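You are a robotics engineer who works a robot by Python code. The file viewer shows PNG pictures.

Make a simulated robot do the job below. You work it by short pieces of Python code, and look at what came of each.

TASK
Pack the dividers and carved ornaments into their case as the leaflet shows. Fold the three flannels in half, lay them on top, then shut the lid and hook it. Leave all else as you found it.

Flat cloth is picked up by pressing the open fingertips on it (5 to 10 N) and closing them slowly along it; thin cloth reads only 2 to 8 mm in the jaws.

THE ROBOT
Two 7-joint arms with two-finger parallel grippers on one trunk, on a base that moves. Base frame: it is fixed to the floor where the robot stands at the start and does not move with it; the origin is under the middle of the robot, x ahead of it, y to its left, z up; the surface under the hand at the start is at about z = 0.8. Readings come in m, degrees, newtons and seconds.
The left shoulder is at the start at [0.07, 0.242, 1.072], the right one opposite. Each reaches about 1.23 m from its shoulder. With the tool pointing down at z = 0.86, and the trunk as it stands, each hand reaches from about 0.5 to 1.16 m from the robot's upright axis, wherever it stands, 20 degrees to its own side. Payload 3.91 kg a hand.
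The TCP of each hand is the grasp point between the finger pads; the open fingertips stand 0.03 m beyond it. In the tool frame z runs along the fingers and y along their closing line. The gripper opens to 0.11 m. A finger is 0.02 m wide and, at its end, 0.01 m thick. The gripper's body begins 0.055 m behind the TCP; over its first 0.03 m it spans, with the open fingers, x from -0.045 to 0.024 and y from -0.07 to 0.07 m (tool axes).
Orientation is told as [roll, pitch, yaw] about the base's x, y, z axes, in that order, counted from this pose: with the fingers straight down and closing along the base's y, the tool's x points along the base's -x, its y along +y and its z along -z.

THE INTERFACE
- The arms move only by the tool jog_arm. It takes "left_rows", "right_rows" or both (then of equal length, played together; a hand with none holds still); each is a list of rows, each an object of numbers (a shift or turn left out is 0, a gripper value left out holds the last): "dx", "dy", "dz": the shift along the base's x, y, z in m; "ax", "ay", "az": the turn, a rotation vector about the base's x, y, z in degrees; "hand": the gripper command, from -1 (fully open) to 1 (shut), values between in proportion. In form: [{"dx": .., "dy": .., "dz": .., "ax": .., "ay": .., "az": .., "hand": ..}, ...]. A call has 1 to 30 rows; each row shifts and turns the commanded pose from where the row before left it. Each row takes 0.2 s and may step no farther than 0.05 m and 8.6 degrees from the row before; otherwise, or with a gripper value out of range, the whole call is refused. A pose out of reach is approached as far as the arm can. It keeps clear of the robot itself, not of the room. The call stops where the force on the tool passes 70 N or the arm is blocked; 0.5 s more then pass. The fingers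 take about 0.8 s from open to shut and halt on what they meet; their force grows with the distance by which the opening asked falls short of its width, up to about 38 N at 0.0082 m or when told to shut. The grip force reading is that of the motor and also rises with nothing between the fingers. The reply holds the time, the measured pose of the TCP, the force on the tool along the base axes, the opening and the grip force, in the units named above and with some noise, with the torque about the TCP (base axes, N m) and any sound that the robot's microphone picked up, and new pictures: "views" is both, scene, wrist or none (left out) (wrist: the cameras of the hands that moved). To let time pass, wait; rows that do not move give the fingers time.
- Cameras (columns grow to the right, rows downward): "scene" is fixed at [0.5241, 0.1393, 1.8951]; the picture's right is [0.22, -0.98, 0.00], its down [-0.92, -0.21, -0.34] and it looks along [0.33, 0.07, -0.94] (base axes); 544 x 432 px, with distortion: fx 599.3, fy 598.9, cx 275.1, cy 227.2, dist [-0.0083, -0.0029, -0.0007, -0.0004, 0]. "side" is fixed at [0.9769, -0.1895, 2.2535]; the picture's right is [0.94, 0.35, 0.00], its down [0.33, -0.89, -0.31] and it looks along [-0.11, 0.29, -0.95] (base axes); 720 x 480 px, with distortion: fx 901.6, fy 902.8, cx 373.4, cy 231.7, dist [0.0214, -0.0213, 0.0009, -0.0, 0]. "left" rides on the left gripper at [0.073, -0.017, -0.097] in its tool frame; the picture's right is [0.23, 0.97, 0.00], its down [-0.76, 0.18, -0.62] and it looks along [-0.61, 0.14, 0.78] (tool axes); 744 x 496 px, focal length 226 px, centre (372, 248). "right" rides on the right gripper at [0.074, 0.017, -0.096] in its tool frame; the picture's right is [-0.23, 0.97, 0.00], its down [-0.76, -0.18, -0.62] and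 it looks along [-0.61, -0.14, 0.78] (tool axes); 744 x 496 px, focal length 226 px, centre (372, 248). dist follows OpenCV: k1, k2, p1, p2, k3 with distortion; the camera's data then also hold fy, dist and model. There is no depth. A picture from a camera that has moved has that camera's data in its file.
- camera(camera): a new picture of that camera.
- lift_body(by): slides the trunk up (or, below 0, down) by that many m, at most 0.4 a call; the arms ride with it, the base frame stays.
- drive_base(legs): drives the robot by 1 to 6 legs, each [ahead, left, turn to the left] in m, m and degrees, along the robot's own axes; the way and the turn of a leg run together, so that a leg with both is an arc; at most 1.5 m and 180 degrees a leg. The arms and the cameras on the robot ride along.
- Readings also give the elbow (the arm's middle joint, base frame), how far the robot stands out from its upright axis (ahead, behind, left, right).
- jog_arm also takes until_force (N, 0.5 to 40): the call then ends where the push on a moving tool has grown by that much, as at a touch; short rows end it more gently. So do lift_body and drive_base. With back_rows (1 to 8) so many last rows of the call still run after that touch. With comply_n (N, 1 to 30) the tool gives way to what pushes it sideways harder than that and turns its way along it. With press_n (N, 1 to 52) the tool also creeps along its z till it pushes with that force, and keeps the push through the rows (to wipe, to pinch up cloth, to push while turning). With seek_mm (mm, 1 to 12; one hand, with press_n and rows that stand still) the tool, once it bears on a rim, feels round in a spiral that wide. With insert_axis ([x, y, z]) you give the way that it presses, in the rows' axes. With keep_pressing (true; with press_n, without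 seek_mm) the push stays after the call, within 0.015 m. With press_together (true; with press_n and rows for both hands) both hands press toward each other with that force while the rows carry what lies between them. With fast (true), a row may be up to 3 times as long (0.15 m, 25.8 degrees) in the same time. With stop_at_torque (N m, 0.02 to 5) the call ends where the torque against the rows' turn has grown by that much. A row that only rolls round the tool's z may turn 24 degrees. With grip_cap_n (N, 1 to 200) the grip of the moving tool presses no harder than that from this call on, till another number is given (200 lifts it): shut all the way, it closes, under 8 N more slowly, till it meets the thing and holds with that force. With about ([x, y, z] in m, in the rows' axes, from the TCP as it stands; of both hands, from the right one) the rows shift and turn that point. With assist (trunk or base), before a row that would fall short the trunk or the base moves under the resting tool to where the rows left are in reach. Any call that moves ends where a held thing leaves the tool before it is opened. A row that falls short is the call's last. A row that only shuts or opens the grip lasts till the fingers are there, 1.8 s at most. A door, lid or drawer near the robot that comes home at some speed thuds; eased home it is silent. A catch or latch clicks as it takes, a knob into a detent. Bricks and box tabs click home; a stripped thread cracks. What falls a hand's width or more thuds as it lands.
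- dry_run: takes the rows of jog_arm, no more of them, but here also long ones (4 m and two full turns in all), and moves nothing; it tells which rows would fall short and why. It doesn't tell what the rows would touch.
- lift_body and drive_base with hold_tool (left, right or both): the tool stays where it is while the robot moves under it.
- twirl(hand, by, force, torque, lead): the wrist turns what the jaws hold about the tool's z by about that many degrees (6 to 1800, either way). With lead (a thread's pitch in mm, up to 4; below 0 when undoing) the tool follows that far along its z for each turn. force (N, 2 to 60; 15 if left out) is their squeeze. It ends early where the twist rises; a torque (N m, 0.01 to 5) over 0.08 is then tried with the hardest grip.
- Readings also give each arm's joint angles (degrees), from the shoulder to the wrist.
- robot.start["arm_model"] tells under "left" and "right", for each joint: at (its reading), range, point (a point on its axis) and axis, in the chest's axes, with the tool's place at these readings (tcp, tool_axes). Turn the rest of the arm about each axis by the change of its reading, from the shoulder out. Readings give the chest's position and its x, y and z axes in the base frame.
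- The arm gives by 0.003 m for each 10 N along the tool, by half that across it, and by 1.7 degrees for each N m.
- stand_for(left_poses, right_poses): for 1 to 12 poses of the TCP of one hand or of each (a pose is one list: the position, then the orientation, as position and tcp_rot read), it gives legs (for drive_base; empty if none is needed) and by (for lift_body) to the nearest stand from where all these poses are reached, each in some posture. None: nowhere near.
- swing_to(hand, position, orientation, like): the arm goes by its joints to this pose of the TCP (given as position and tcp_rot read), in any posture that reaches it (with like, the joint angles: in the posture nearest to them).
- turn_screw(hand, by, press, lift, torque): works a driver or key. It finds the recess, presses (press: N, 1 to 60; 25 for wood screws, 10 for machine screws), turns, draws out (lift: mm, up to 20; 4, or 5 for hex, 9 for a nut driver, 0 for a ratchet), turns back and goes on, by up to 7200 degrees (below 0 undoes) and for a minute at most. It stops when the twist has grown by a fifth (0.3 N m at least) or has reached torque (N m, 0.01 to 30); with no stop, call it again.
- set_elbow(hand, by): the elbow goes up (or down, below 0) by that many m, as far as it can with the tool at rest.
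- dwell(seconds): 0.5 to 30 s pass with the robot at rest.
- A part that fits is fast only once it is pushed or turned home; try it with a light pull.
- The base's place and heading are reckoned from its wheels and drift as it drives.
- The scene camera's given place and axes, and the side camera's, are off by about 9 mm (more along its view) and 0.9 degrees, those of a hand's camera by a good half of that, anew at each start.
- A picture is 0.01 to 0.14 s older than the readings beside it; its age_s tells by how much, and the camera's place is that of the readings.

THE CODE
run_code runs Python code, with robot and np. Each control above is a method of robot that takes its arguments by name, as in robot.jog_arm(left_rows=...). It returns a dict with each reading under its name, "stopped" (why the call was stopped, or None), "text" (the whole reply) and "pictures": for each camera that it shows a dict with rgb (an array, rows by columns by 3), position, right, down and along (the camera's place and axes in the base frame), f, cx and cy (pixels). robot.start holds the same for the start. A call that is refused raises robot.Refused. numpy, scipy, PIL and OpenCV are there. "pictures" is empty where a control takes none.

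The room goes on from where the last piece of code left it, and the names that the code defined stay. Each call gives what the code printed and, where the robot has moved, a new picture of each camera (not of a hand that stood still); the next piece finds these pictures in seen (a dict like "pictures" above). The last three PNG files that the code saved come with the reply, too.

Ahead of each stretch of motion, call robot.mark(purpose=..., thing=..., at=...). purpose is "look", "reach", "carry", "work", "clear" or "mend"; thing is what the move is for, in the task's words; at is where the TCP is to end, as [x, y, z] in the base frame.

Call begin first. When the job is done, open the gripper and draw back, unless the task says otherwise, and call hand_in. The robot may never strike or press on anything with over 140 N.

Request:
begin()

```text
The code runs in /workdir/runs/start0.
t: 0.0
left_position: [0.6595, 0.3239, 1.1194]
left_tcp_rot: [0.1, 0.1, 0.0]
left_wrist_force: [0.0, 0.0, 0.0]
left_wrist_torque: [0.0, 0.0, 0.0]
left_finger_gap: 0.1101
left_grasp_force: 0.1
left_joint angles: [124.1, 60.3, -104.0, 113.5, 111.2, -97.8, 52.6]
left_elbow: [0.323, 0.694, 1.233]
right_position: [0.7148, -0.3867, 1.0484]
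right_tcp_rot: [-0.1, 0.1, 0.1]
right_wrist_force: [0.0, 0.0, 0.0]
right_wrist_torque: [0.0, 0.0, 0.0]
right_finger_gap: 0.1101
right_grasp_force: 0.0
right_joint angles: [110.3, 63.2, -96.4, 107.8, -78.0, 98.1, -135.1]
right_elbow: [0.331, -0.709, 1.165]
trunk travel left (down, up): [-0.517, 0.423]
robot x, y, heading: [0.0021, -0.0004, -0.4]
stands out: [0.78, 0.27, 0.78, 0.8]
chest position: [0.0088, -0.0003, 1.0716]
chest axes: [[1.0, 0.0, -0.0082], [0.0, 1.0, 0.0003], [0.0082, -0.0003, 1.0]]
at 0 s; pictures: scene, right, left, side
```

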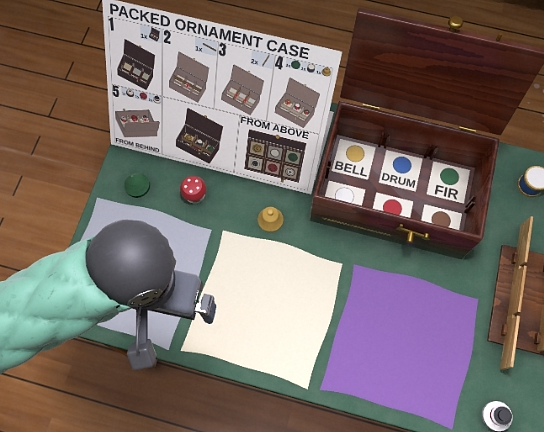

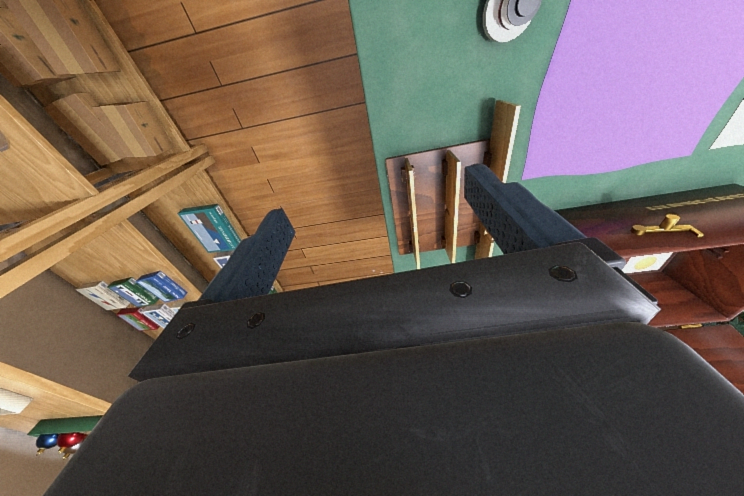

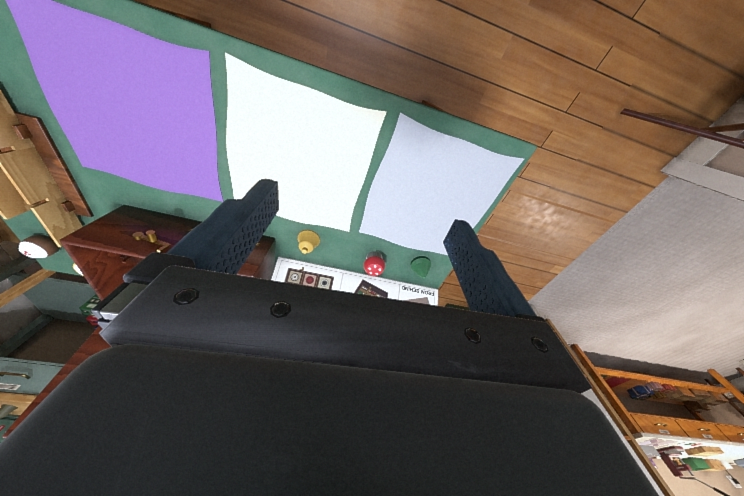

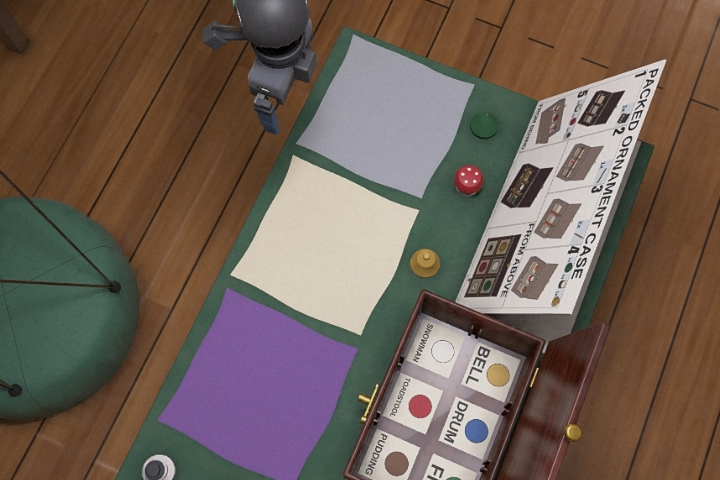

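```python
from PIL import Image
import cv2, json
print(robot.start.keys())
P=robot.start['pictures']
for k,v in P.items():
    print(k,{a:b for a,b in v.items() if a!='rgb'})
def save(im,name,box=None,s=3):
    im=Image.fromarray(np.asarray(im))
    if box: im=im.crop(box)
    im=im.resize((int(im.width*s),int(im.height*s)),Image.LANCZOS)
    im.save(name)
save(P['scene']['rgb'],'a.png',(95,0,345,200),5)
im=np.array(Image.fromarray(P['side']['rgb']).crop((440,40,700,340)).rotate(90,expand=True))
save(im,'b.png',None,4.5)
save(P['scene']['rgb'],'c.png',(290,0,544,432),3.5)
print(robot.start['arm_model'])
```

```text
dict_keys(['stopped', 'text', 't', 'left_position', 'left_tcp_rot', 'left_wrist_force', 'left_wrist_torque', 'left_finger_gap', 'left_grasp_force', 'left_joint angles', 'left_elbow', 'right_position', 'right_tcp_rot', 'right_wrist_force', 'right_wrist_torque', 'right_finger_gap', 'right_grasp_force', 'right_joint angles', 'right_elbow', 'trunk travel left (down, up)', 'robot x, y, heading', 'stands out', 'chest position', 'chest axes', 'pictures', 'arm_model'])
scene {'position': array([0.5241, 0.1393, 1.8951]), 'right': array([ 0.2192, -0.9757,  0.    ]), 'down': array([-0.9189, -0.2065, -0.3361]), 'along': array([ 0.328 ,  0.0737, -0.9418]), 'f': 599.3, 'cx': 275.1, 'cy': 227.2, 'fy': 598.9, 'dist': array([-0.0083, -0.0029, -0.0007, -0.0004,  0.    ]), 'model': 'radial', 'age_s': 0.103}
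right {'position': array([ 0.6421, -0.3699,  1.1448]), 'right': array([ 0.2257,  0.9742, -0.0017]), 'down': array([ 0.7624, -0.1755,  0.6229]), 'along': array([ 0.6065, -0.1419, -0.7823]), 'f': 226.5, 'cx': 372.0, 'cy': 248.0, 'age_s': 0.045}
left {'position': array([0.586 , 0.3067, 1.2163]), 'right': array([-0.2269,  0.9739,  0.0018]), 'down': array([0.7624, 0.1765, 0.6226]), 'along': array([ 0.606 ,  0.1427, -0.7826]), 'f': 226.5, 'cx': 372.0, 'cy': 248.0, 'age_s': 0.025}
side {'position': array([ 0.9769, -0.1895,  2.2535]), 'right': array([0.9382, 0.3461, 0.    ]), 'down': array([ 0.3293, -0.8928, -0.3073]), 'along': array([-0.1063,  0.2883, -0.9516]), 'f': 901.6, 'cx': 373.4, 'cy': 231.7, 'fy': 902.8, 'dist': array([ 0.0214, -0.0213,  0.0009, -0.    ,  0.    ]), 'model': 'radial', 'age_s': 0.074}
{'left': {'at': [124.11, 60.3, -104.03, 113.52, 111.16, -97.82, 52.57], 'range': [[-66.0, 170.0], [-23.0, 147.0], [-147.0, 147.0], [2.0, 144.0], [-164.0, 164.0], [-115.0, 115.0], [-172.0, 172.0]], 'point': [[0.0612, 0.1562, 0.0012], [0.0612, 0.2428, 0.0012], [0.1274, 0.3837, 0.0468], [0.3127, 0.6948, 0.1635], [0.4346, 0.5914, 0.2001], [0.6381, 0.3242, 0.2488], [0.639, 0.3243, 0.1939]], 'axis': [[0.0, -1.0, 0.0003], [-0.5676, 0.0002, 0.8233], [-0.4079, -0.8687, -0.2809], [0.3773, 0.1198, -0.9183], [-0.5995, 0.7873, -0.1436], [-0.7944, -0.6072, -0.0126], [-0.0147, -0.0015, 0.9999]], 'slides': [False, False, False, False, False, False, False], 'tcp': [0.6409, 0.3245, 0.0589], 'tool_axes': [[-0.9999, 0.0007, -0.0147], [0.0007, 1.0, 0.0015], [0.0147, 0.0015, -0.9999]]}, 'right': {'at': [110.33, 63.24, -96.44, 107.83, -78.02, 98.15, -135.13], 'range': [[-66.0, 170.0], [-23.0, 147.0], [-147.0, 147.0], [2.0, 144.0], [-164.0, 164.0], [-115.0, 115.0], [-172.0, 172.0]], 'point': [[0.0612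, -0.1556, 0.0013], [0.0612, -0.2422, 0.0013], [0.1295, -0.3871, 0.0273], [0.3211, -0.7084, 0.0957], [0.4575, -0.6232, 0.1279], [0.6946, -0.3858, 0.1791], [0.6955, -0.3859, 0.1241]], 'axis': [[0.0, -1.0, 0.0003], [0.3551, -0.0003, -0.9348], [0.421, -0.8928, 0.1601], [-0.2593, 0.0508, 0.9645], [0.6986, 0.6994, 0.151], [-0.7062, 0.708, -0.0118], [0.015, -0.0017, -0.9999]], 'slides': [False, False, False, False, False, False, False], 'tcp': [0.6975, -0.3861, -0.0108], 'tool_axes': [[-0.9999, -0.001, -0.015], [-0.001, 1.0, -0.0017], [0.015, -0.0017, -0.9999]]}}
at 0 s; pictures: a.png, b.png, c.png
```

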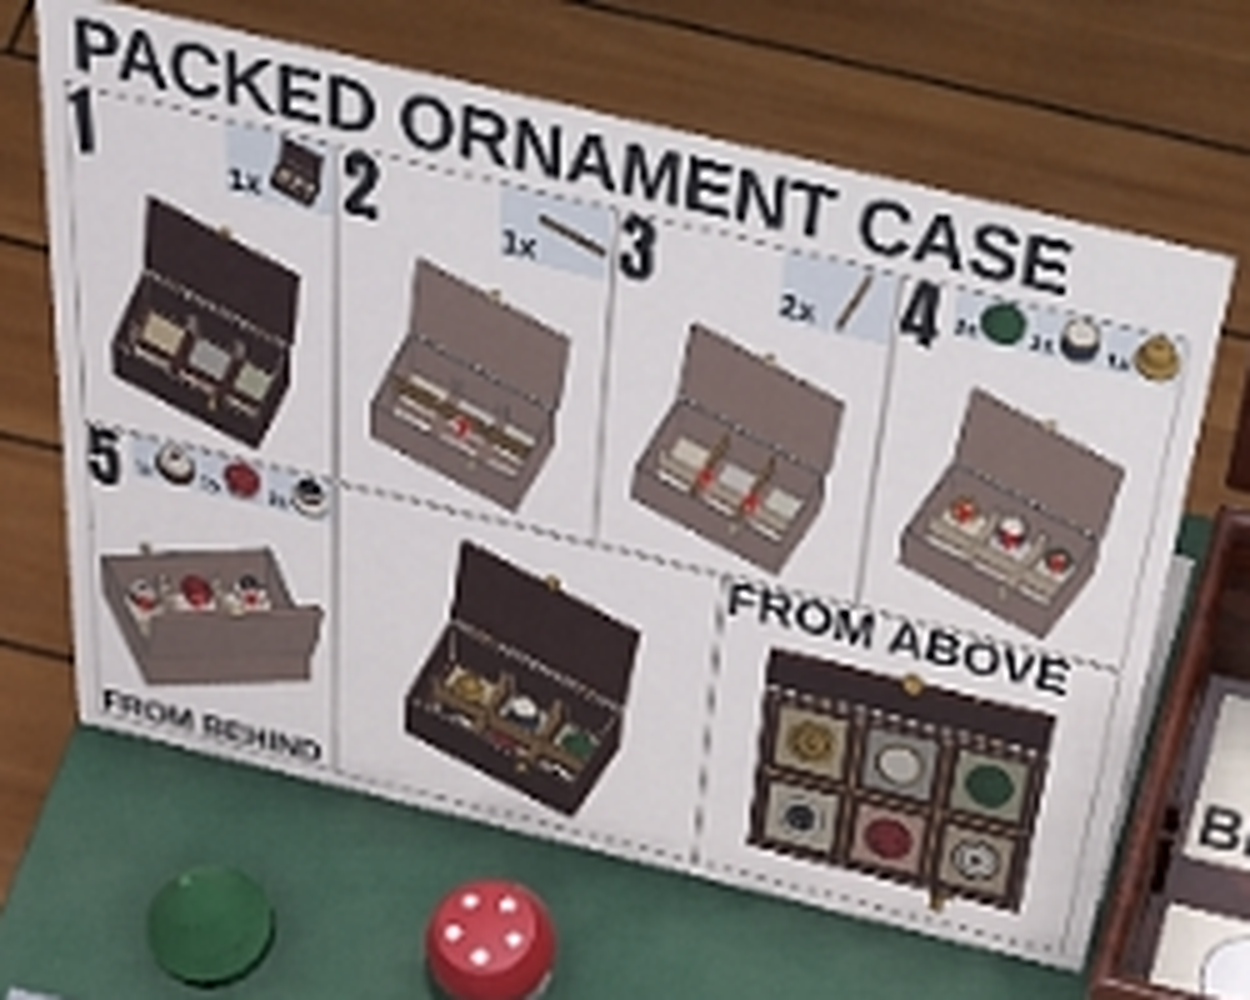

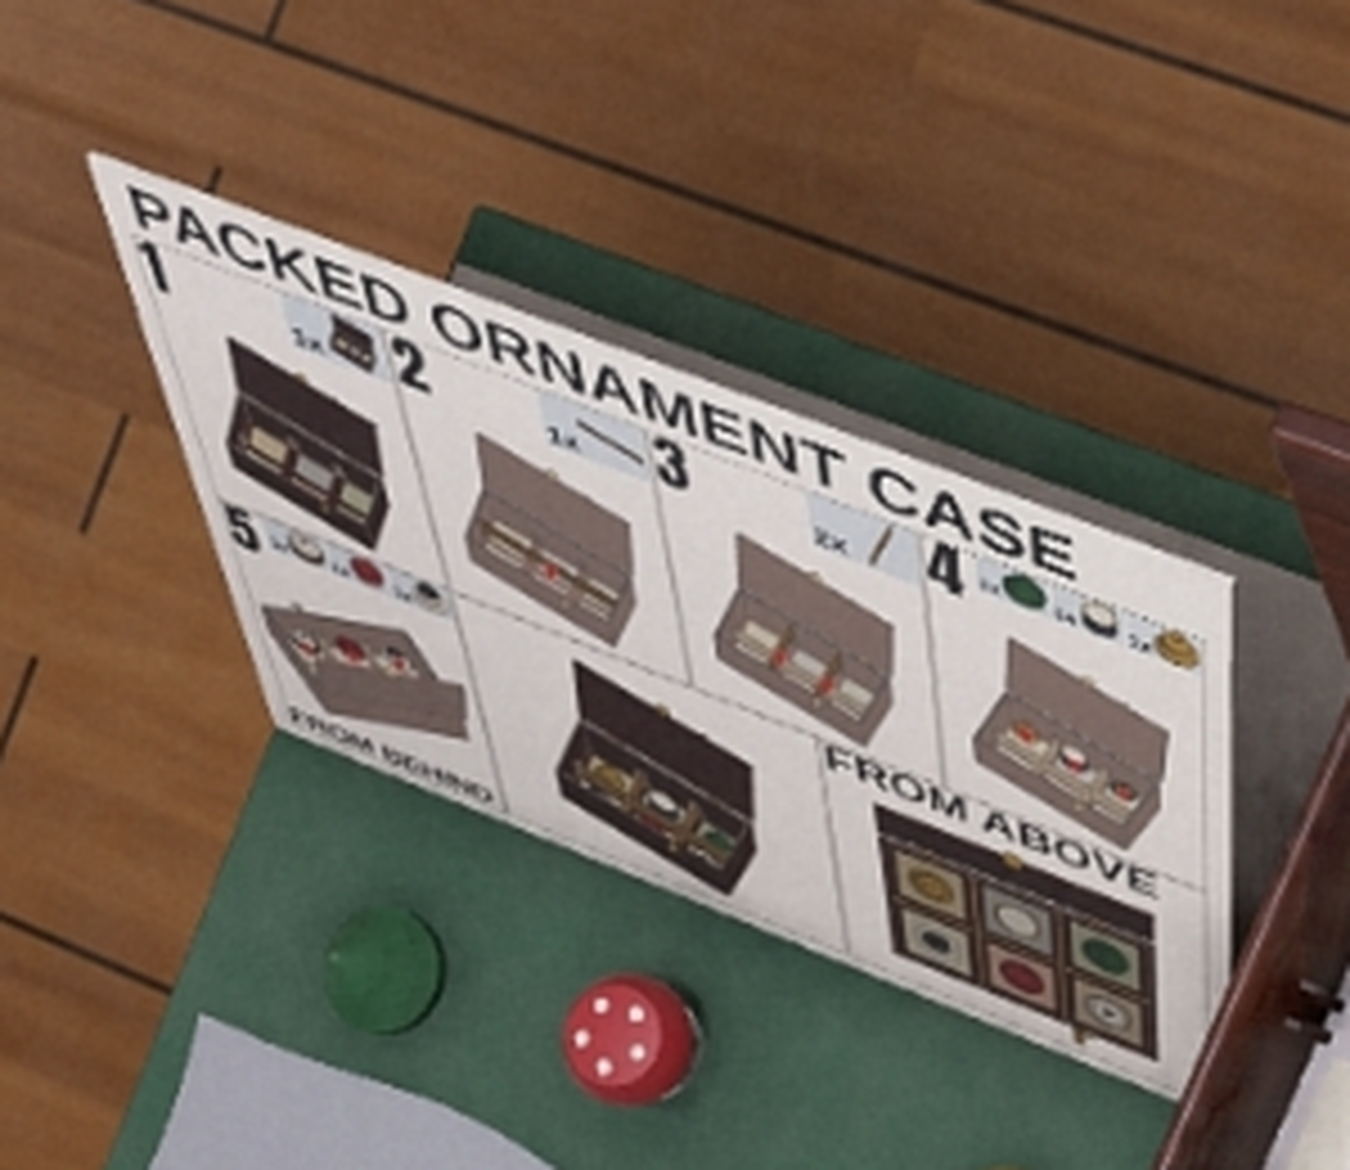

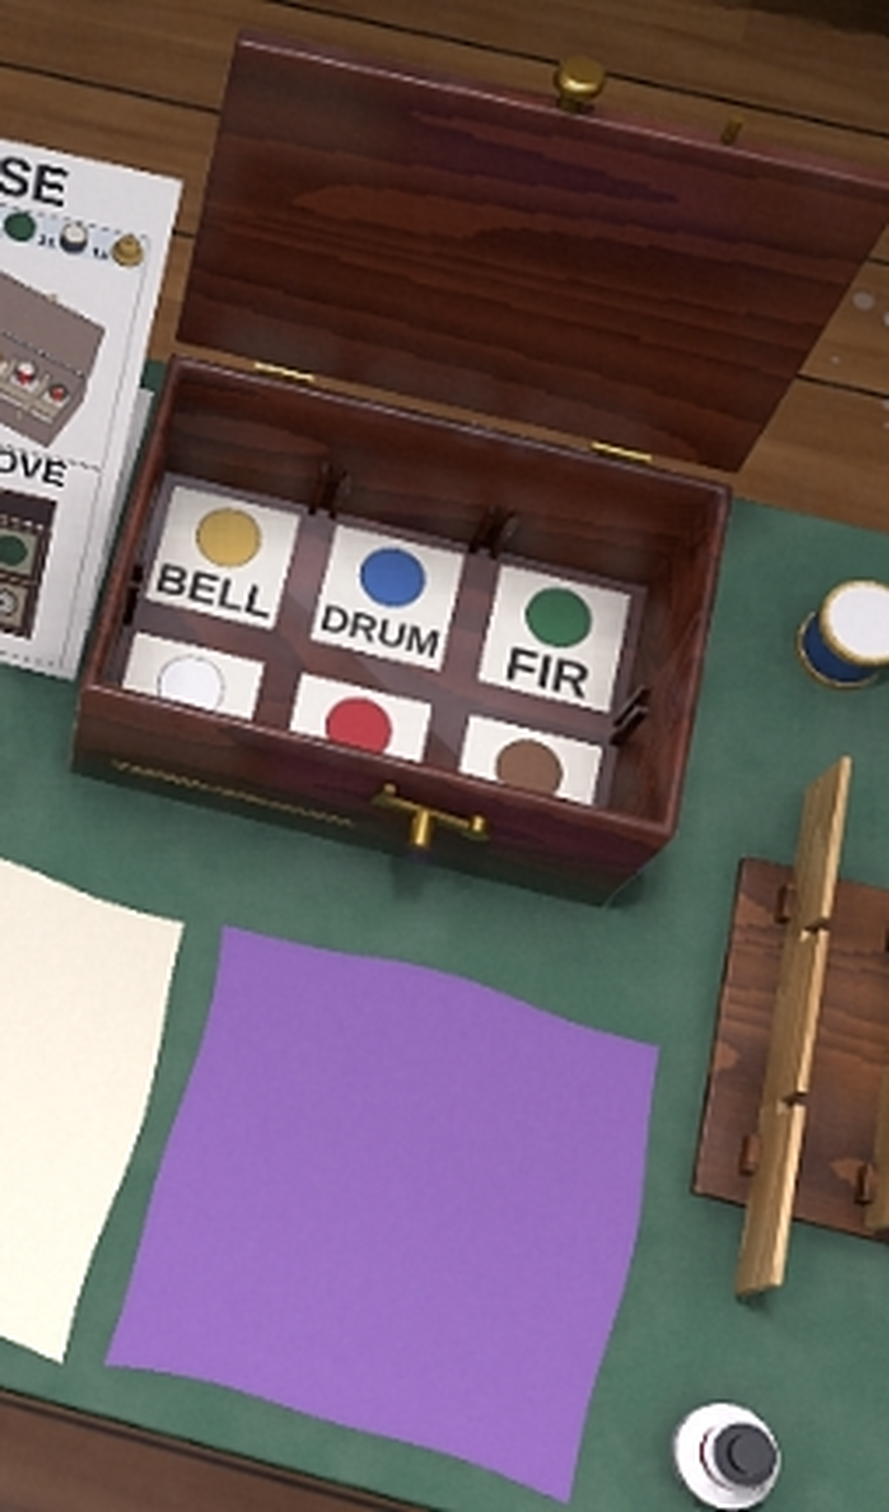

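```python
save(P['right']['rgb'],'a.png',(350,0,744,350),3.5)
save(P['left']['rgb'],'b.png',(0,0,460,350),3)
save(P['side']['rgb'],'c.png',(320,260,640,480),4.5)
```

```text
at 0 s; pictures: a.png, b.png, c.png
```

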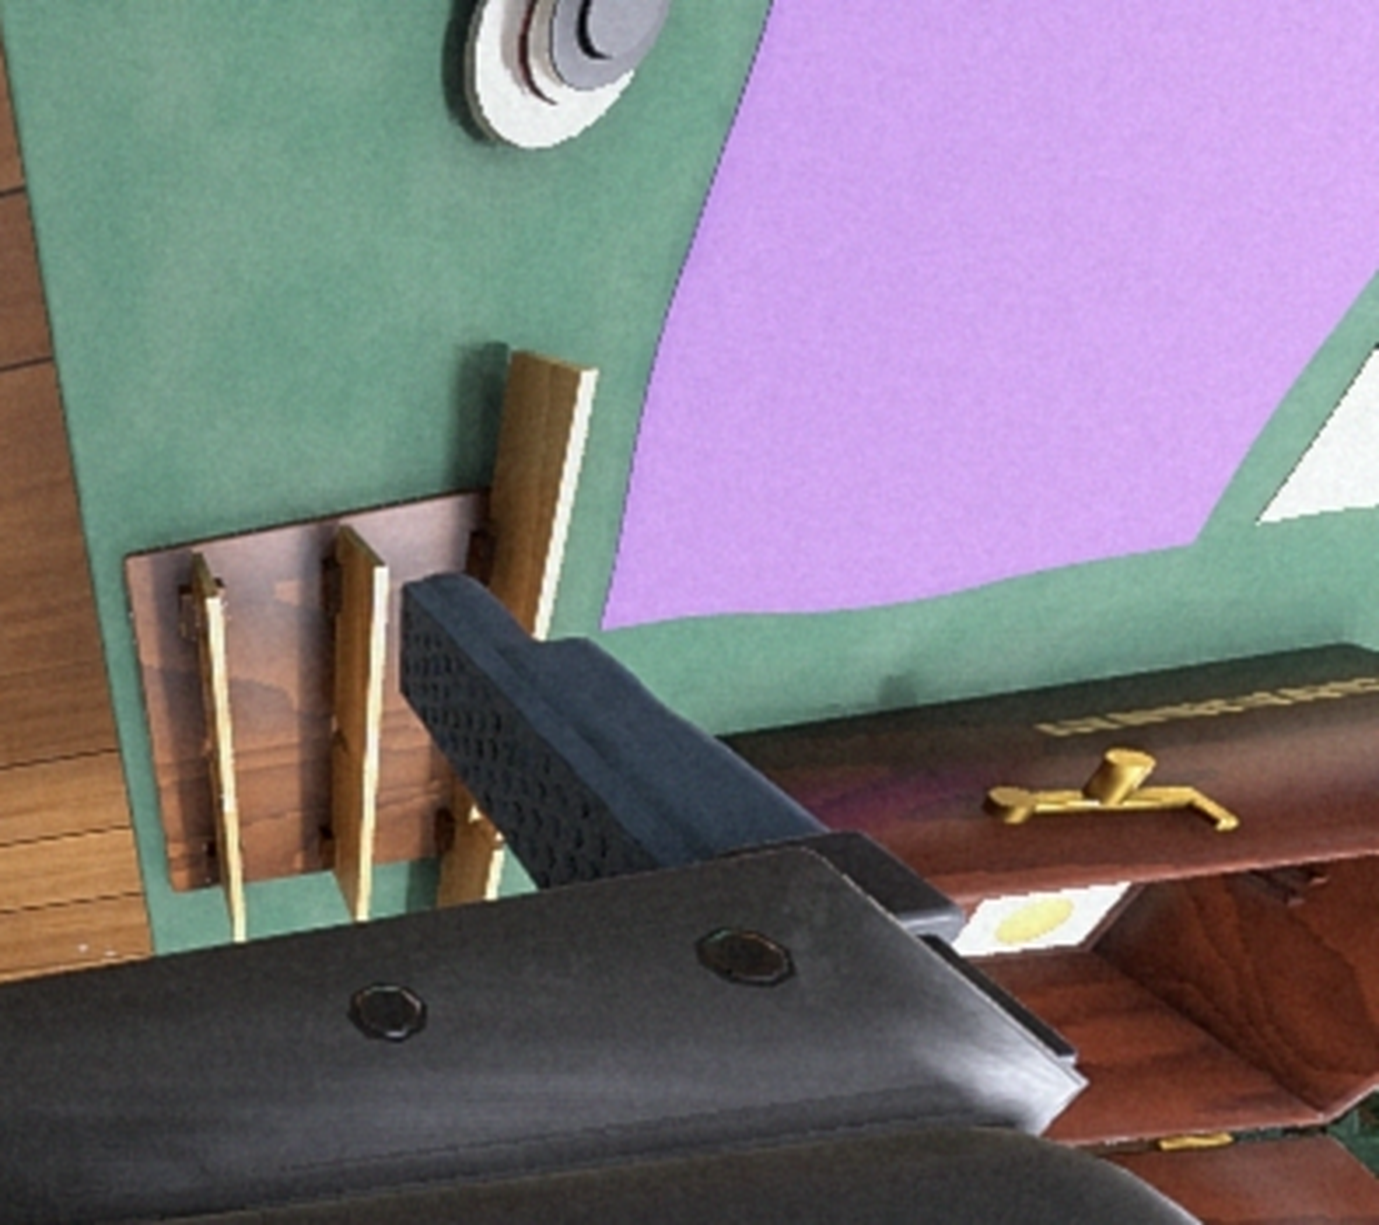

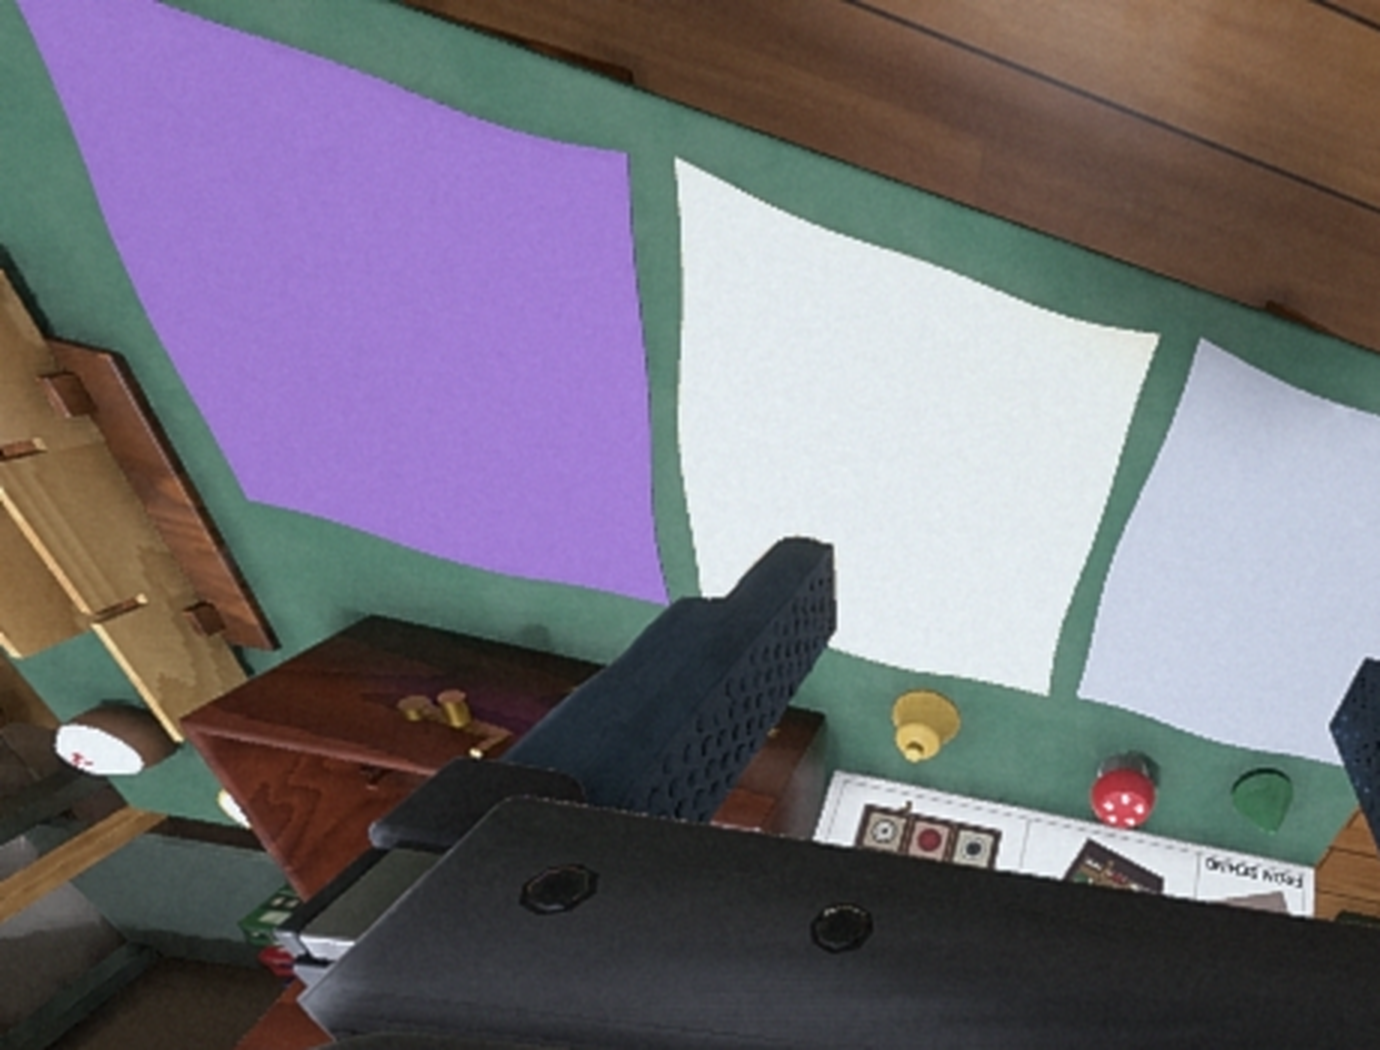

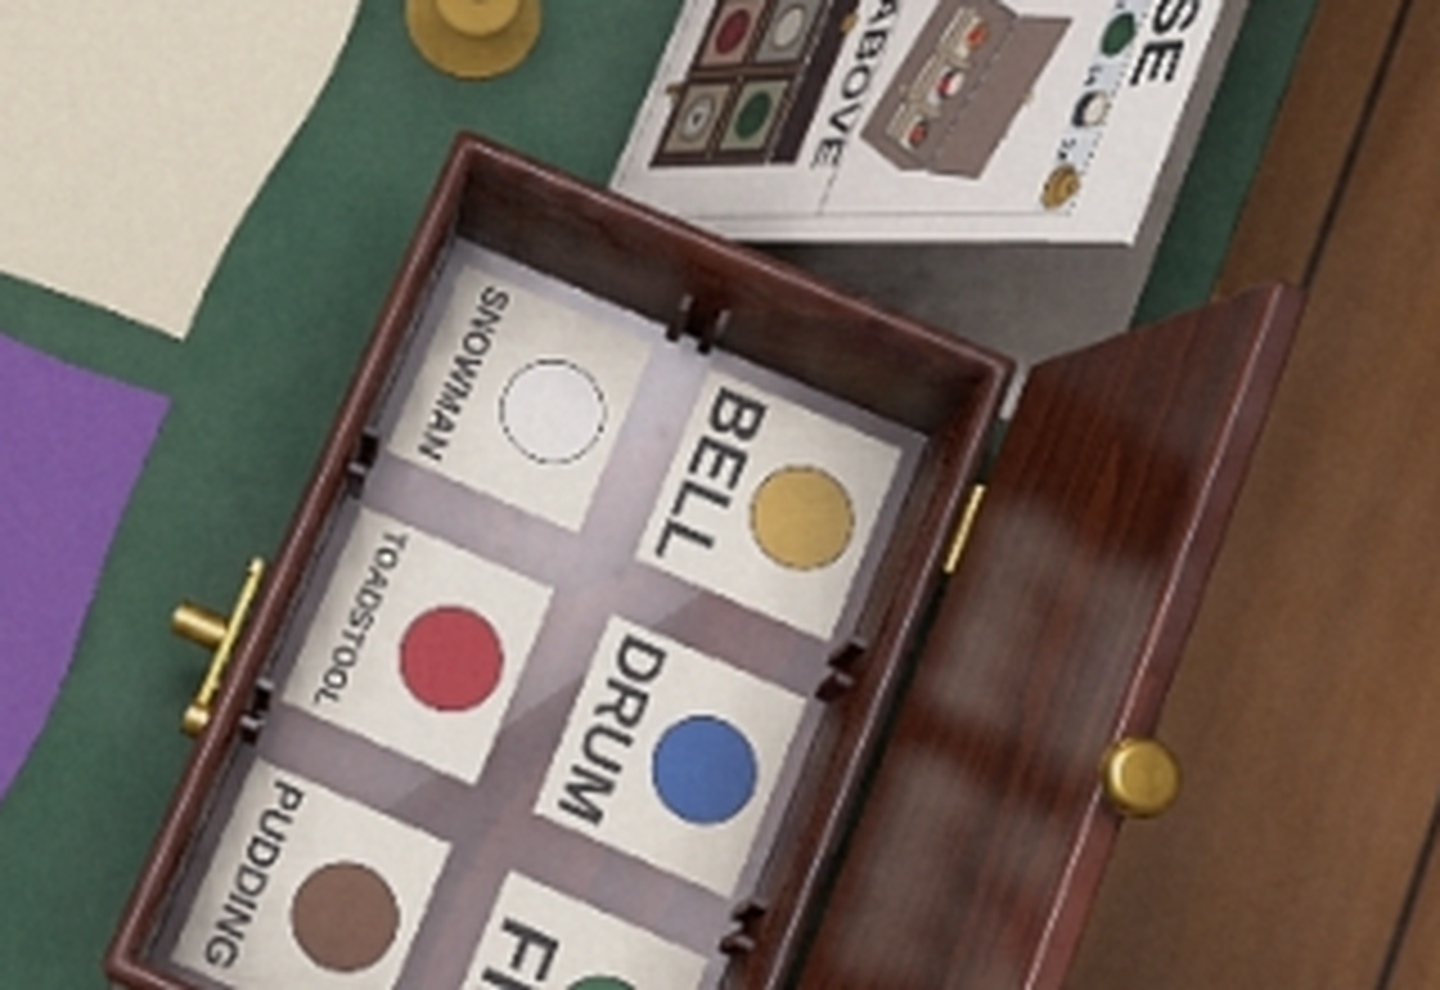

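```python
from scipy.spatial.transform import Rotation as Rot
from scipy.optimize import least_squares
np.set_printoptions(precision=4,suppress=True,linewidth=150)
def Kd(c):
    K=np.array([[c['f'],0,c['cx']],[0,c.get('fy',c['f']),c['cy']],[0,0,1.]])
    d=np.array(c.get('dist',np.zeros(5)),float)
    return K,d
def Rc(c): return np.array([c['right'],c['down'],c['along']],float)  # world->cam rows
def ray(c,u,v):
    K,d=Kd(c)
    p=cv2.undistortPoints(np.array([[[u,v]]],float),K,d)[0,0]
    r=Rc(c).T@np.array([p[0],p[1],1.])
    return np.array(c['position'],float),r/np.linalg.norm(r)
def onz(c,u,v,z):
    o,r=ray(c,u,v); return o+r*(z-o[2])/r[2]
def proj(c,X):
    X=np.atleast_2d(np.array(X,float)); K,d=Kd(c)
    Y=(X-np.array(c['position']))@Rc(c).T
    x=Y[:,0]/Y[:,2]; y=Y[:,1]/Y[:,2]; r2=x*x+y*y
    k=1+d[0]*r2+d[1]*r2*r2+d[4]*r2**3
    xd=x*k+2*d[2]*x*y+d[3]*(r2+2*x*x); yd=y*k+d[2]*(r2+2*y*y)+2*d[3]*x*y
    return np.stack([K[0,0]*xd+K[0,2],K[1,1]*yd+K[1,2]],1)
def tri(obs):
    A=np.zeros((3,3));b=np.zeros(3)
    for c,u,v in obs:
        o,r=ray(c,u,v); M=np.eye(3)-np.outer(r,r); A+=M; b+=M@o
    X=np.linalg.solve(A,b)
    return X,[np.round(proj(c,X)[0]-[u,v],1) for c,u,v in obs]
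S,D,L0,R0=P['scene'],P['side'],P['left'],P['right']
pts={'purple_far_left':[(S,353.5,264.5),(D,357.5,348.5),(L0,222,201),(R0,691.5,154)],
'purple_near_left':[(S,320.5,389.5),(D,226,288.5),(L0,209,51)],
'purple_far_right':[(S,478,299),(L0,82.5,166),(R0,522,180)],
'cream_far_right':[(S,342,263.5),(D,361,335),(R0,709,149)],
'cream_near_right':[(S,308,389),(D,230.5,274),(L0,225,52)],
'cream_far_left':[(S,223,231),(D,419,209.5),(L0,349.5,231.5)],
'cream_near_left':[(S,181,350),(D,294.5,156),(L0,386,111)],
'grey_far_right':[(S,211,229),(D,422,197),(L0,359,232)],
'grey_far_left':[(S,97,198),(D,473,84.5)],
'case_FL_top':[(S,312.5,197.5),(D,422.5,289)],
'case_FR_top':[(S,482,238.5),(D,343.5,476),(L0,60,240)],
'case_BL_top':[(S,339,101.5),(D,546,340)],
'knob':[(S,456,22),(D,573.5,432.5)],
'bell_lbl':[(S,355.3,153.5),(D,498,375),(R0,645.5,262.5)],
'drum_lbl':[(S,402,165),(D,476.5,431)],
'toad_lbl':[(S,392,207.5),(D,420,406)],
'pud_lbl':[(S,441,219.5),(D,396.5,463.5)],
'snow_lbl':[(S,344.5,196),(D,443,351.5)],
}
for k,o in pts.items(): print(k,*tri(o))
```

```text
purple_far_left [0.8566 0.0612 0.7993] [array([0.2, 4.3]), array([-0.1, -4. ]), array([ 0.2, -1.1]), array([-6.3,  9. ])]
purple_near_left [0.6211 0.0775 0.7924] [array([0.4, 2.8]), array([ 2.7, -0.7]), array([-1. ,  0.7])]
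purple_far_right [ 0.8403 -0.1724  0.8002] [array([-2. ,  4.4]), array([ 0.4, -0.5]), array([-1.2,  6.5])]
cream_far_right [0.8539 0.0836 0.797 ] [array([-0.2,  4.5]), array([-0.3, -3.5]), array([-6.8,  8.2])]
cream_near_right [0.6176 0.101  0.7954] [array([-0.4,  2.2]), array([ 1.5, -0.2]), array([-0.8,  1.4])]
cream_far_left [0.8755 0.3208 0.7963] [array([0.5, 0.8]), array([ 2. , -1.9]), array([-1.1, -0.6])]
cream_near_left [0.6361 0.3409 0.7855] [array([0.1, 1.8]), array([ 1.5, -1. ]), array([-1.1,  0.7])]
grey_far_right [0.8729 0.3433 0.7971] [array([1. , 1.5]), array([ 1.9, -1.6]), array([-0.5,  0. ])]
grey_far_left [0.8869 0.5777 0.7979] [array([2. , 1.3]), array([ 1.5, -2.2])]
case_FL_top [0.9316 0.1597 0.9158] [array([1.9, 1.6]), array([ 2.2, -2. ])]
case_FR_top [ 0.9177 -0.1399  0.9178] [array([1.7, 2.9]), array([ 3. , -1.5]), array([0.1, 0.8])]
case_BL_top [1.131  0.1494 0.919 ] [array([2. , 1.7]), array([ 2.3, -2.4])]
knob [ 1.17   -0.0026  1.1391] [array([2.5, 2.1]), array([ 3. , -2.9])]
bell_lbl [1.085  0.1007 0.8006] [array([-0.8,  4.7]), array([ 0.7, -4.7]), array([-4.8,  5.1])]
drum_lbl [1.0836 0.0011 0.8093] [array([2.1, 1.8]), array([ 2.7, -2.3])]
toad_lbl [0.9878 0.0066 0.8116] [array([2.2, 1.9]), array([ 2.8, -2.3])]
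pud_lbl [ 0.9829 -0.0892  0.8138] [array([2.2, 2. ]), array([ 2.9, -2.3])]
snow_lbl [0.9934 0.1014 0.8078] [array([1.9, 1.6]), array([ 2.3, -2.1])]
at 0 s; pictures: none, as the robot has not moved
```

```python
Lp=[[1.08,-0.09,0.865,0,0,-3],[1.08,0.10,0.865,0,0,-3],[0.92,0.50,0.84,0,0,0],[0.76,0.56,0.83,0,0,-90],[0.74,0.05,0.83,0,0,-90],[1.09,0.10,0.92,0,0,-90],[1.08,-0.09,1.0,0,0,-3]]
Rp=[[1.08,0.0,0.865,0,0,-3],[0.99,0.10,0.865,0,0,-3],[1.03,0.0,0.865,0,0,87],[0.63,-0.24,0.85,0,0,0],[1.08,-0.22,0.85,0,0,0],[0.76,0.36,0.83,0,0,90],[1.09,-0.10,0.92,0,0,90],[1.17,0,1.14,0,-45,0]]
r=robot.stand_for(left_poses=Lp,right_poses=Rp); print(r)
for p in Lp: print('L',p,robot.stand_for(left_poses=[p])['text'])
for p in Rp: print('R',p,robot.stand_for(right_poses=[p])['text'])
```

```text
{'stopped': None, 'text': 'legs: [[0.3, 0.0, 0.0]]\nby: 0.3', 'legs': [[0.3, 0.0, 0.0]], 'by': 0.3, 'pictures': {}}
L [1.08, -0.09, 0.865, 0, 0, -3] legs: [[0.225, -0.075, 0.0]]
by: 0.0
L [1.08, 0.1, 0.865, 0, 0, -3] legs: [[0.225, 0.0, 0.0]]
by: 0.0
L [0.92, 0.5, 0.84, 0, 0, 0] legs: [[0.075, 0.0, 0.0]]
by: 0.0
L [0.76, 0.56, 0.83, 0, 0, -90] legs: []
by: 0.0
L [0.74, 0.05, 0.83, 0, 0, -90] legs: []
by: 0.0
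L [1.09, 0.1, 0.92, 0, 0, -90] legs: [[0.225, 0.0, 0.0]]
by: 0.0
L [1.08, -0.09, 1.0, 0, 0, -3] legs: [[0.225, -0.075, 0.0]]
by: 0.0
R [1.08, 0.0, 0.865, 0, 0, -3] legs: [[0.225, 0.0, 0.0]]
by: 0.0
R [0.99, 0.1, 0.865, 0, 0, -3] legs: [[0.15, 0.075, 0.0]]
by: 0.0
R [1.03, 0.0, 0.865, 0, 0, 87] legs: [[0.15, 0.075, 0.0]]
by: 0.0
R [0.63, -0.24, 0.85, 0, 0, 0] legs: []
by: 0.0
R [1.08, -0.22, 0.85, 0, 0, 0] legs: [[0.225, 0.0, 0.0]]
by: 0.0
R [0.76, 0.36, 0.83, 0, 0, 90] legs: [[0.075, 0.075, 0.0]]
by: 0.0
R [1.09, -0.1, 0.92, 0, 0, 90] legs: [[0.225, 0.0, 0.0]]
by: 0.0
R [1.17, 0, 1.14, 0, -45, 0] legs: [[0.225, 0.0, 0.0]]
by: 0.0
at 0 s; pictures: scene, side
```

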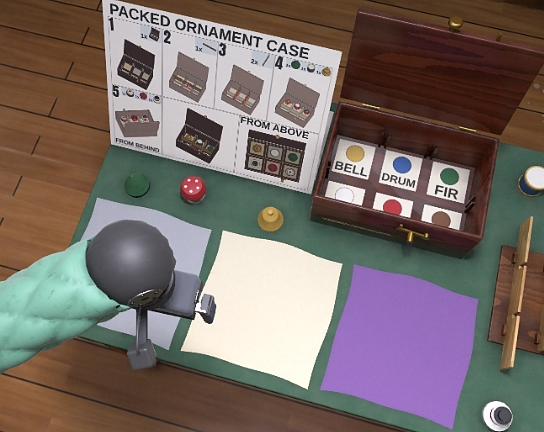

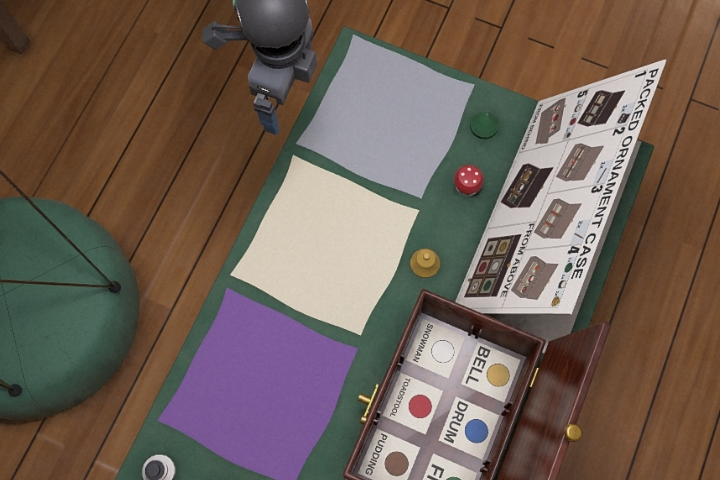

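```python
AM=robot.start['arm_model']
R_home=np.diag([-1.,1,-1])
def Rrpy(rpy): return Rot.from_euler('xyz',rpy,degrees=True).as_matrix()@R_home
def rpy_of(R): return Rot.from_matrix(R@R_home.T).as_euler('xyz',degrees=True)
def fk(h,q,chest=None,full=False):
    m=AM[h]; R=np.eye(3); t=np.zeros(3); pts=[]
    for i in range(7):
        p=np.array(m['point'][i]); a=np.array(m['axis'][i]); a=a/np.linalg.norm(a)
        pts.append(R@p+t)
        Ri=Rot.from_rotvec(a*np.radians(q[i]-m['at'][i])).as_matrix()
        t=R@(p-Ri@p)+t; R=R@Ri
    X=R@np.array(m['tcp'])+t; A=R@np.array(m['tool_axes']).T
    cp,ca=chest
    X=cp+ca@X; A=ca@A; pts=[cp+ca@p for p in pts]
    return (X,A,np.array(pts)) if full else (X,A)
ch0=(np.array(robot.start['chest position']),np.array(robot.start['chest axes']).T)
for h in ('left','right'):
    X,A=fk(h,robot.start[h+'_joint angles'],ch0); print(X,rpy_of(A),robot.start[h+'_position'])
def ik(h,X,R,q0,chest):
    lo,hi=np.array(AM[h]['range']).T
    def f(q):
        x,a=fk(h,q,chest)
        return np.r_[(x-X)*1000,Rot.from_matrix(a@R.T).as_rotvec()*300,(q-q0)*0.003]
    s=least_squares(f,np.clip(q0,lo+1,hi-1),bounds=(lo,hi))
    return s.x,np.linalg.norm(s.fun[:6])
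for adv,lift in ((0.15,0),(0.2,0),(0.2,0.1),(0.22,0.1)):
    ch=(ch0[0]+[adv,0,lift],ch0[1]); print('adv',adv,lift)
    for h,PP in (('left',Lp),('right',Rp)):
        for p in PP:
            q,e=ik(h,np.array(p[:3]),Rrpy(p[3:]),np.array(robot.start[h+'_joint angles']),ch)
            print(h,p,np.round(q),round(e,1))
print(robot.dry_run(left_rows=[dict(dx=0.42,dy=-0.22,dz=-0.1)])['text'])
```

```text
[0.6502 0.3241 1.1255] [ 0.0433 -0.3716 -0.0061] [0.6595, 0.3239, 1.1194]
[ 0.7066 -0.3859  1.0551] [-0.0201 -0.4183  0.0454] [0.7148, -0.3867, 1.0484]
adv 0.15 0
left [1.08, -0.09, 0.865, 0, 0, -3] [  98.    8. -106.   64.  104.  -80.   50.] 0.0
left [1.08, 0.1, 0.865, 0, 0, -3] [  99.   25. -108.   75.  102.  -79.   44.] 0.0
left [0.92, 0.5, 0.84, 0, 0, 0] [ 105.   64. -115.   97.   95.  -78.   30.] 0.0
left [0.76, 0.56, 0.83, 0, 0, -90] [ 110.   84. -118.  114.   89.  -82.  -60.] 0.0
left [0.74, 0.05, 0.83, 0, 0, -90] [ 101.   36. -108.  124.   91.  -75.   -3.] 0.0
left [1.09, 0.1, 0.92, 0, 0, -90] [ 100.   25. -103.   73.  101.  -84.  -44.] 0.0
left [1.08, -0.09, 1.0, 0, 0, -3] [ 105.    8. -104.   62.  108.  -87.   49.] 0.0
right [1.08, 0.0, 0.865, 0, 0, -3] [  94.   17.  -99.   70.  -84.   84. -125.] 0.0
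right [0.99, 0.1, 0.865, 0, 0, -3] [  95.   14.  -99.   80.  -84.   83. -111.] 0.0
right [1.03, 0.0, 0.865, 0, 0, 87] [ 113.   17. -126.   97.  -90.   57. -172.] 143.4
right [0.63, -0.24, 0.85, 0, 0, 0] [  97.   65. -103.  142.  -93.   84. -103.] 0.0
right [1.08, -0.22, 0.85, 0, 0, 0] [  94.   35. -100.   77.  -85.   83. -138.] 0.0
right [0.76, 0.36, 0.83, 0, 0, 90] [  91.   -7.  -97.   88.  -90.   83. -172.] 19.1
right [1.09, -0.1, 0.92, 0, 0, 90] [ 127.   14. -147.  100.  -93.   35. -172.] 192.3
right [1.17, 0, 1.14, 0, -45, 0] [ 108.   19.  -97.   74. -112.   69. -119.] 0.0
adv 0.2 0
left [1.08, -0.09, 0.865, 0, 0, -3] [  99.   12. -106.   74.  103.  -79.   57.] 0.0
left [1.08, 0.1, 0.865, 0, 0, -3] [ 100.   29. -108.   84.  101.  -78.   50.] 0.0
left [0.92, 0.5, 0.84, 0, 0, 0] [ 107.   69. -116.  104.   94.  -79.   33.] 0.0
left [0.76, 0.56, 0.83, 0, 0, -90] [ 111.   89. -117.  120.   87.  -84.  -59.] 0.0
left [0.74, 0.05, 0.83, 0, 0, -90] [ 101.   36. -108.  130.   89.  -75.    2.] 0.0
left [1.09, 0.1, 0.92, 0, 0, -90] [ 101.   29. -103.   82.  101.  -84.  -38.] 0.0
left [1.08, -0.09, 1.0, 0, 0, -3] [ 106.   12. -103.   72.  108.  -86.   55.] 0.0
right [1.08, 0.0, 0.865, 0, 0, -3] [  95.   21.  -99.   80.  -85.   84. -119.] 0.0
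right [0.99, 0.1, 0.865, 0, 0, -3] [  95.   16.  -98.   88.  -85.   83. -105.] 0.0
right [1.03, 0.0, 0.865, 0, 0, 87] [ 111.   20. -121.  102.  -90.   62. -172.] 123.6
right [0.63, -0.24, 0.85, 0, 0, 0] [  96.   65. -103.  144.  -91.   84. -102.] 27.6
right [1.08, -0.22, 0.85, 0, 0, 0] [  95.   39. -100.   86.  -86.   83. -133.] 0.0
right [0.76, 0.36, 0.83, 0, 0, 90] [  92.   -8.  -97.   92.  -88.   82. -171.] 0.0
right [1.09, -0.1, 0.92, 0, 0, 90] [ 129.   15. -147.  105.  -91.   36. -172.] 175.7
right [1.17, 0, 1.14, 0, -45, 0] [ 108.   22.  -96.   83. -113.   72. -114.] 0.0
adv 0.2 0.1
left [1.08, -0.09, 0.865, 0, 0, -3] [  93.   11. -109.   72.   99.  -74.   57.] 0.0
left [1.08, 0.1, 0.865, 0, 0, -3] [  95.   28. -110.   83.   97.  -73.   50.] 0.0
left [0.92, 0.5, 0.84, 0, 0, 0] [ 100.   67. -119.  102.   90.  -70.   34.] 0.0
left [0.76, 0.56, 0.83, 0, 0, -90] [ 105.   87. -124.  118.   82.  -73.  -58.] 0.0
left [0.74, 0.05, 0.83, 0, 0, -90] [  95.   34. -115.  127.   80.  -70.    4.] 0.0
left [1.09, 0.1, 0.92, 0, 0, -90] [  96.   28. -106.   82.   97.  -78.  -38.] 0.0
left [1.08, -0.09, 1.0, 0, 0, -3] [ 101.   12. -106.   74.  104.  -80.   57.] 0.0
right [1.08, 0.0, 0.865, 0, 0, -3] [  89.   20. -101.   78.  -89.   79. -119.] 0.0
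right [0.99, 0.1, 0.865, 0, 0, -3] [  88.   16. -101.   87.  -91.   79. -105.] 0.0
right [1.03, 0.0, 0.865, 0, 0, 87] [ 113.   12. -137.  100.  -90.   44. -172.] 109.2
right [0.63, -0.24, 0.85, 0, 0, 0] [  89.   64. -111.  144. -107.   78.  -99.] 9.0
right [1.08, -0.22, 0.85, 0, 0, 0] [  89.   38. -102.   84.  -90.   77. -134.] 0.0
right [0.76, 0.36, 0.83, 0, 0, 90] [  86.   -8. -103.   90.  -94.   78. -171.] 0.0
right [1.09, -0.1, 0.92, 0, 0, 90] [ 121.   15. -147.  102.  -95.   35. -172.] 154.4
right [1.17, 0, 1.14, 0, -45, 0] [ 102.   24.  -97.   86. -120.   70. -110.] 0.0
adv 0.22 0.1
left [1.08, -0.09, 0.865, 0, 0, -3] [  93.   12. -109.   76.   98.  -73.   60.] 0.0
left [1.08, 0.1, 0.865, 0, 0, -3] [  95.   29. -110.   86.   96.  -73.   53.] 0.0
left [0.92, 0.5, 0.84, 0, 0, 0] [ 101.   69. -119.  105.   89.  -71.   35.] 0.0
left [0.76, 0.56, 0.83, 0, 0, -90] [ 105.   89. -123.  120.   81.  -74.  -58.] 0.0
left [0.74, 0.05, 0.83, 0, 0, -90] [  95.   34. -115.  129.   78.  -70.    6.] 0.0
left [1.09, 0.1, 0.92, 0, 0, -90] [  96.   29. -106.   85.   97.  -77.  -35.] 0.0
left [1.08, -0.09, 1.0, 0, 0, -3] [ 101.   13. -106.   78.  104.  -80.   59.] 0.0
right [1.08, 0.0, 0.865, 0, 0, -3] [  89.   22. -101.   82.  -90.   79. -117.] 0.0
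right [0.99, 0.1, 0.865, 0, 0, -3] [  88.   16. -101.   90.  -92.   79. -103.] 0.0
right [1.03, 0.0, 0.865, 0, 0, 87] [ 113.   13. -136.  102.  -90.   46. -172.] 101.4
right [0.63, -0.24, 0.85, 0, 0, 0] [  89.   64. -111.  144. -106.   78.  -99.] 25.1
right [1.08, -0.22, 0.85, 0, 0, 0] [  89.   40. -103.   88.  -90.   77. -132.] 0.0
right [0.76, 0.36, 0.83, 0, 0, 90] [  86.   -9. -103.   92.  -95.   78. -169.] 0.0
right [1.09, -0.1, 0.92, 0, 0, 90] [ 122.   15. -147.  104.  -95.   35. -172.] 147.3
right [1.17, 0, 1.14, 0, -45, 0] [ 102.   25.  -96.   90. -121.   71. -108.] 0.0
every row is in reach
at 0 s; pictures: scene, side
```

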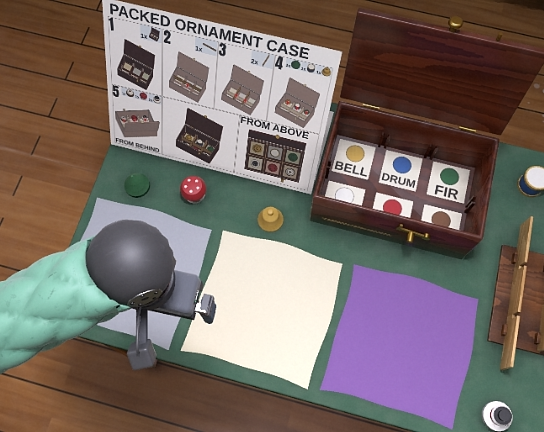

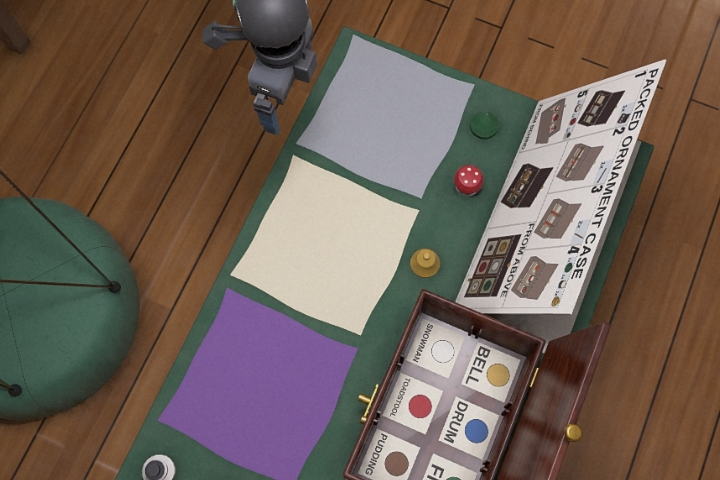

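```python
V={}
def snap(cam,n=6,name=None):
    cs=[]
    for i in range(n):
        r=robot.camera(camera=cam); cs.append(r['pictures'][cam])
    c=dict(cs[-1]); c['rgb']=np.mean([x['rgb'].astype(np.float32) for x in cs],0).round().astype(np.uint8)
    for k in ('position','right','down','along'): c[k]=np.mean([x[k] for x in cs],0)
    c['cam']=cam; c['reply']={k:v for k,v in r.items() if k not in('pictures',)}
    if name: V[name]=c
    return c
for cam,nm in (('scene','S0'),('side','D0'),('left','L0'),('right','R0')): snap(cam,6,nm)
print(V['R0']['reply'])
robot.mark(purpose='reach',thing='long divider',at=[0.835,-0.387,1.048])
st=robot.drive_base(legs=[[0.12,0,0]])
print(st['text'])
```

```text
{'stopped': None, 'text': 'taken', 'taken': ''}
t: 1.8
left_position: [0.7761, 0.3254, 1.121]
left_tcp_rot: [0.1, 0.0, 0.0]
left_wrist_force: [0.2, -0.3, 0.1]
left_wrist_torque: [0.04, 0.03, 0.0]
left_finger_gap: 0.1101
left_grasp_force: 0.1
left_joint angles: [124.2, 60.4, -104.0, 113.7, 111.2, -97.9, 52.6]
left_elbow: [0.441, 0.696, 1.233]
right_position: [0.8324, -0.3857, 1.0502]
right_tcp_rot: [0.0, 0.0, 0.1]
right_wrist_force: [0.1, 0.3, -0.3]
right_wrist_torque: [-0.04, 0.01, 0.0]
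right_finger_gap: 0.1101
right_grasp_force: 0.1
right_joint angles: [110.4, 63.4, -96.4, 108.0, -78.0, 98.2, -135.0]
right_elbow: [0.451, -0.709, 1.165]
trunk travel left (down, up): [-0.517, 0.423]
robot x, y, heading: [0.1191, -0.0028, 0.1]
stands out: [0.77, 0.27, 0.78, 0.8]
chest position: [0.1273, -0.0002, 1.0717]
chest axes: [[1.0, 0.0013, -0.0068], [-0.0013, 1.0, 0.0003], [0.0068, -0.0002, 1.0]]
at 2 s; pictures: scene, right, left, side
```

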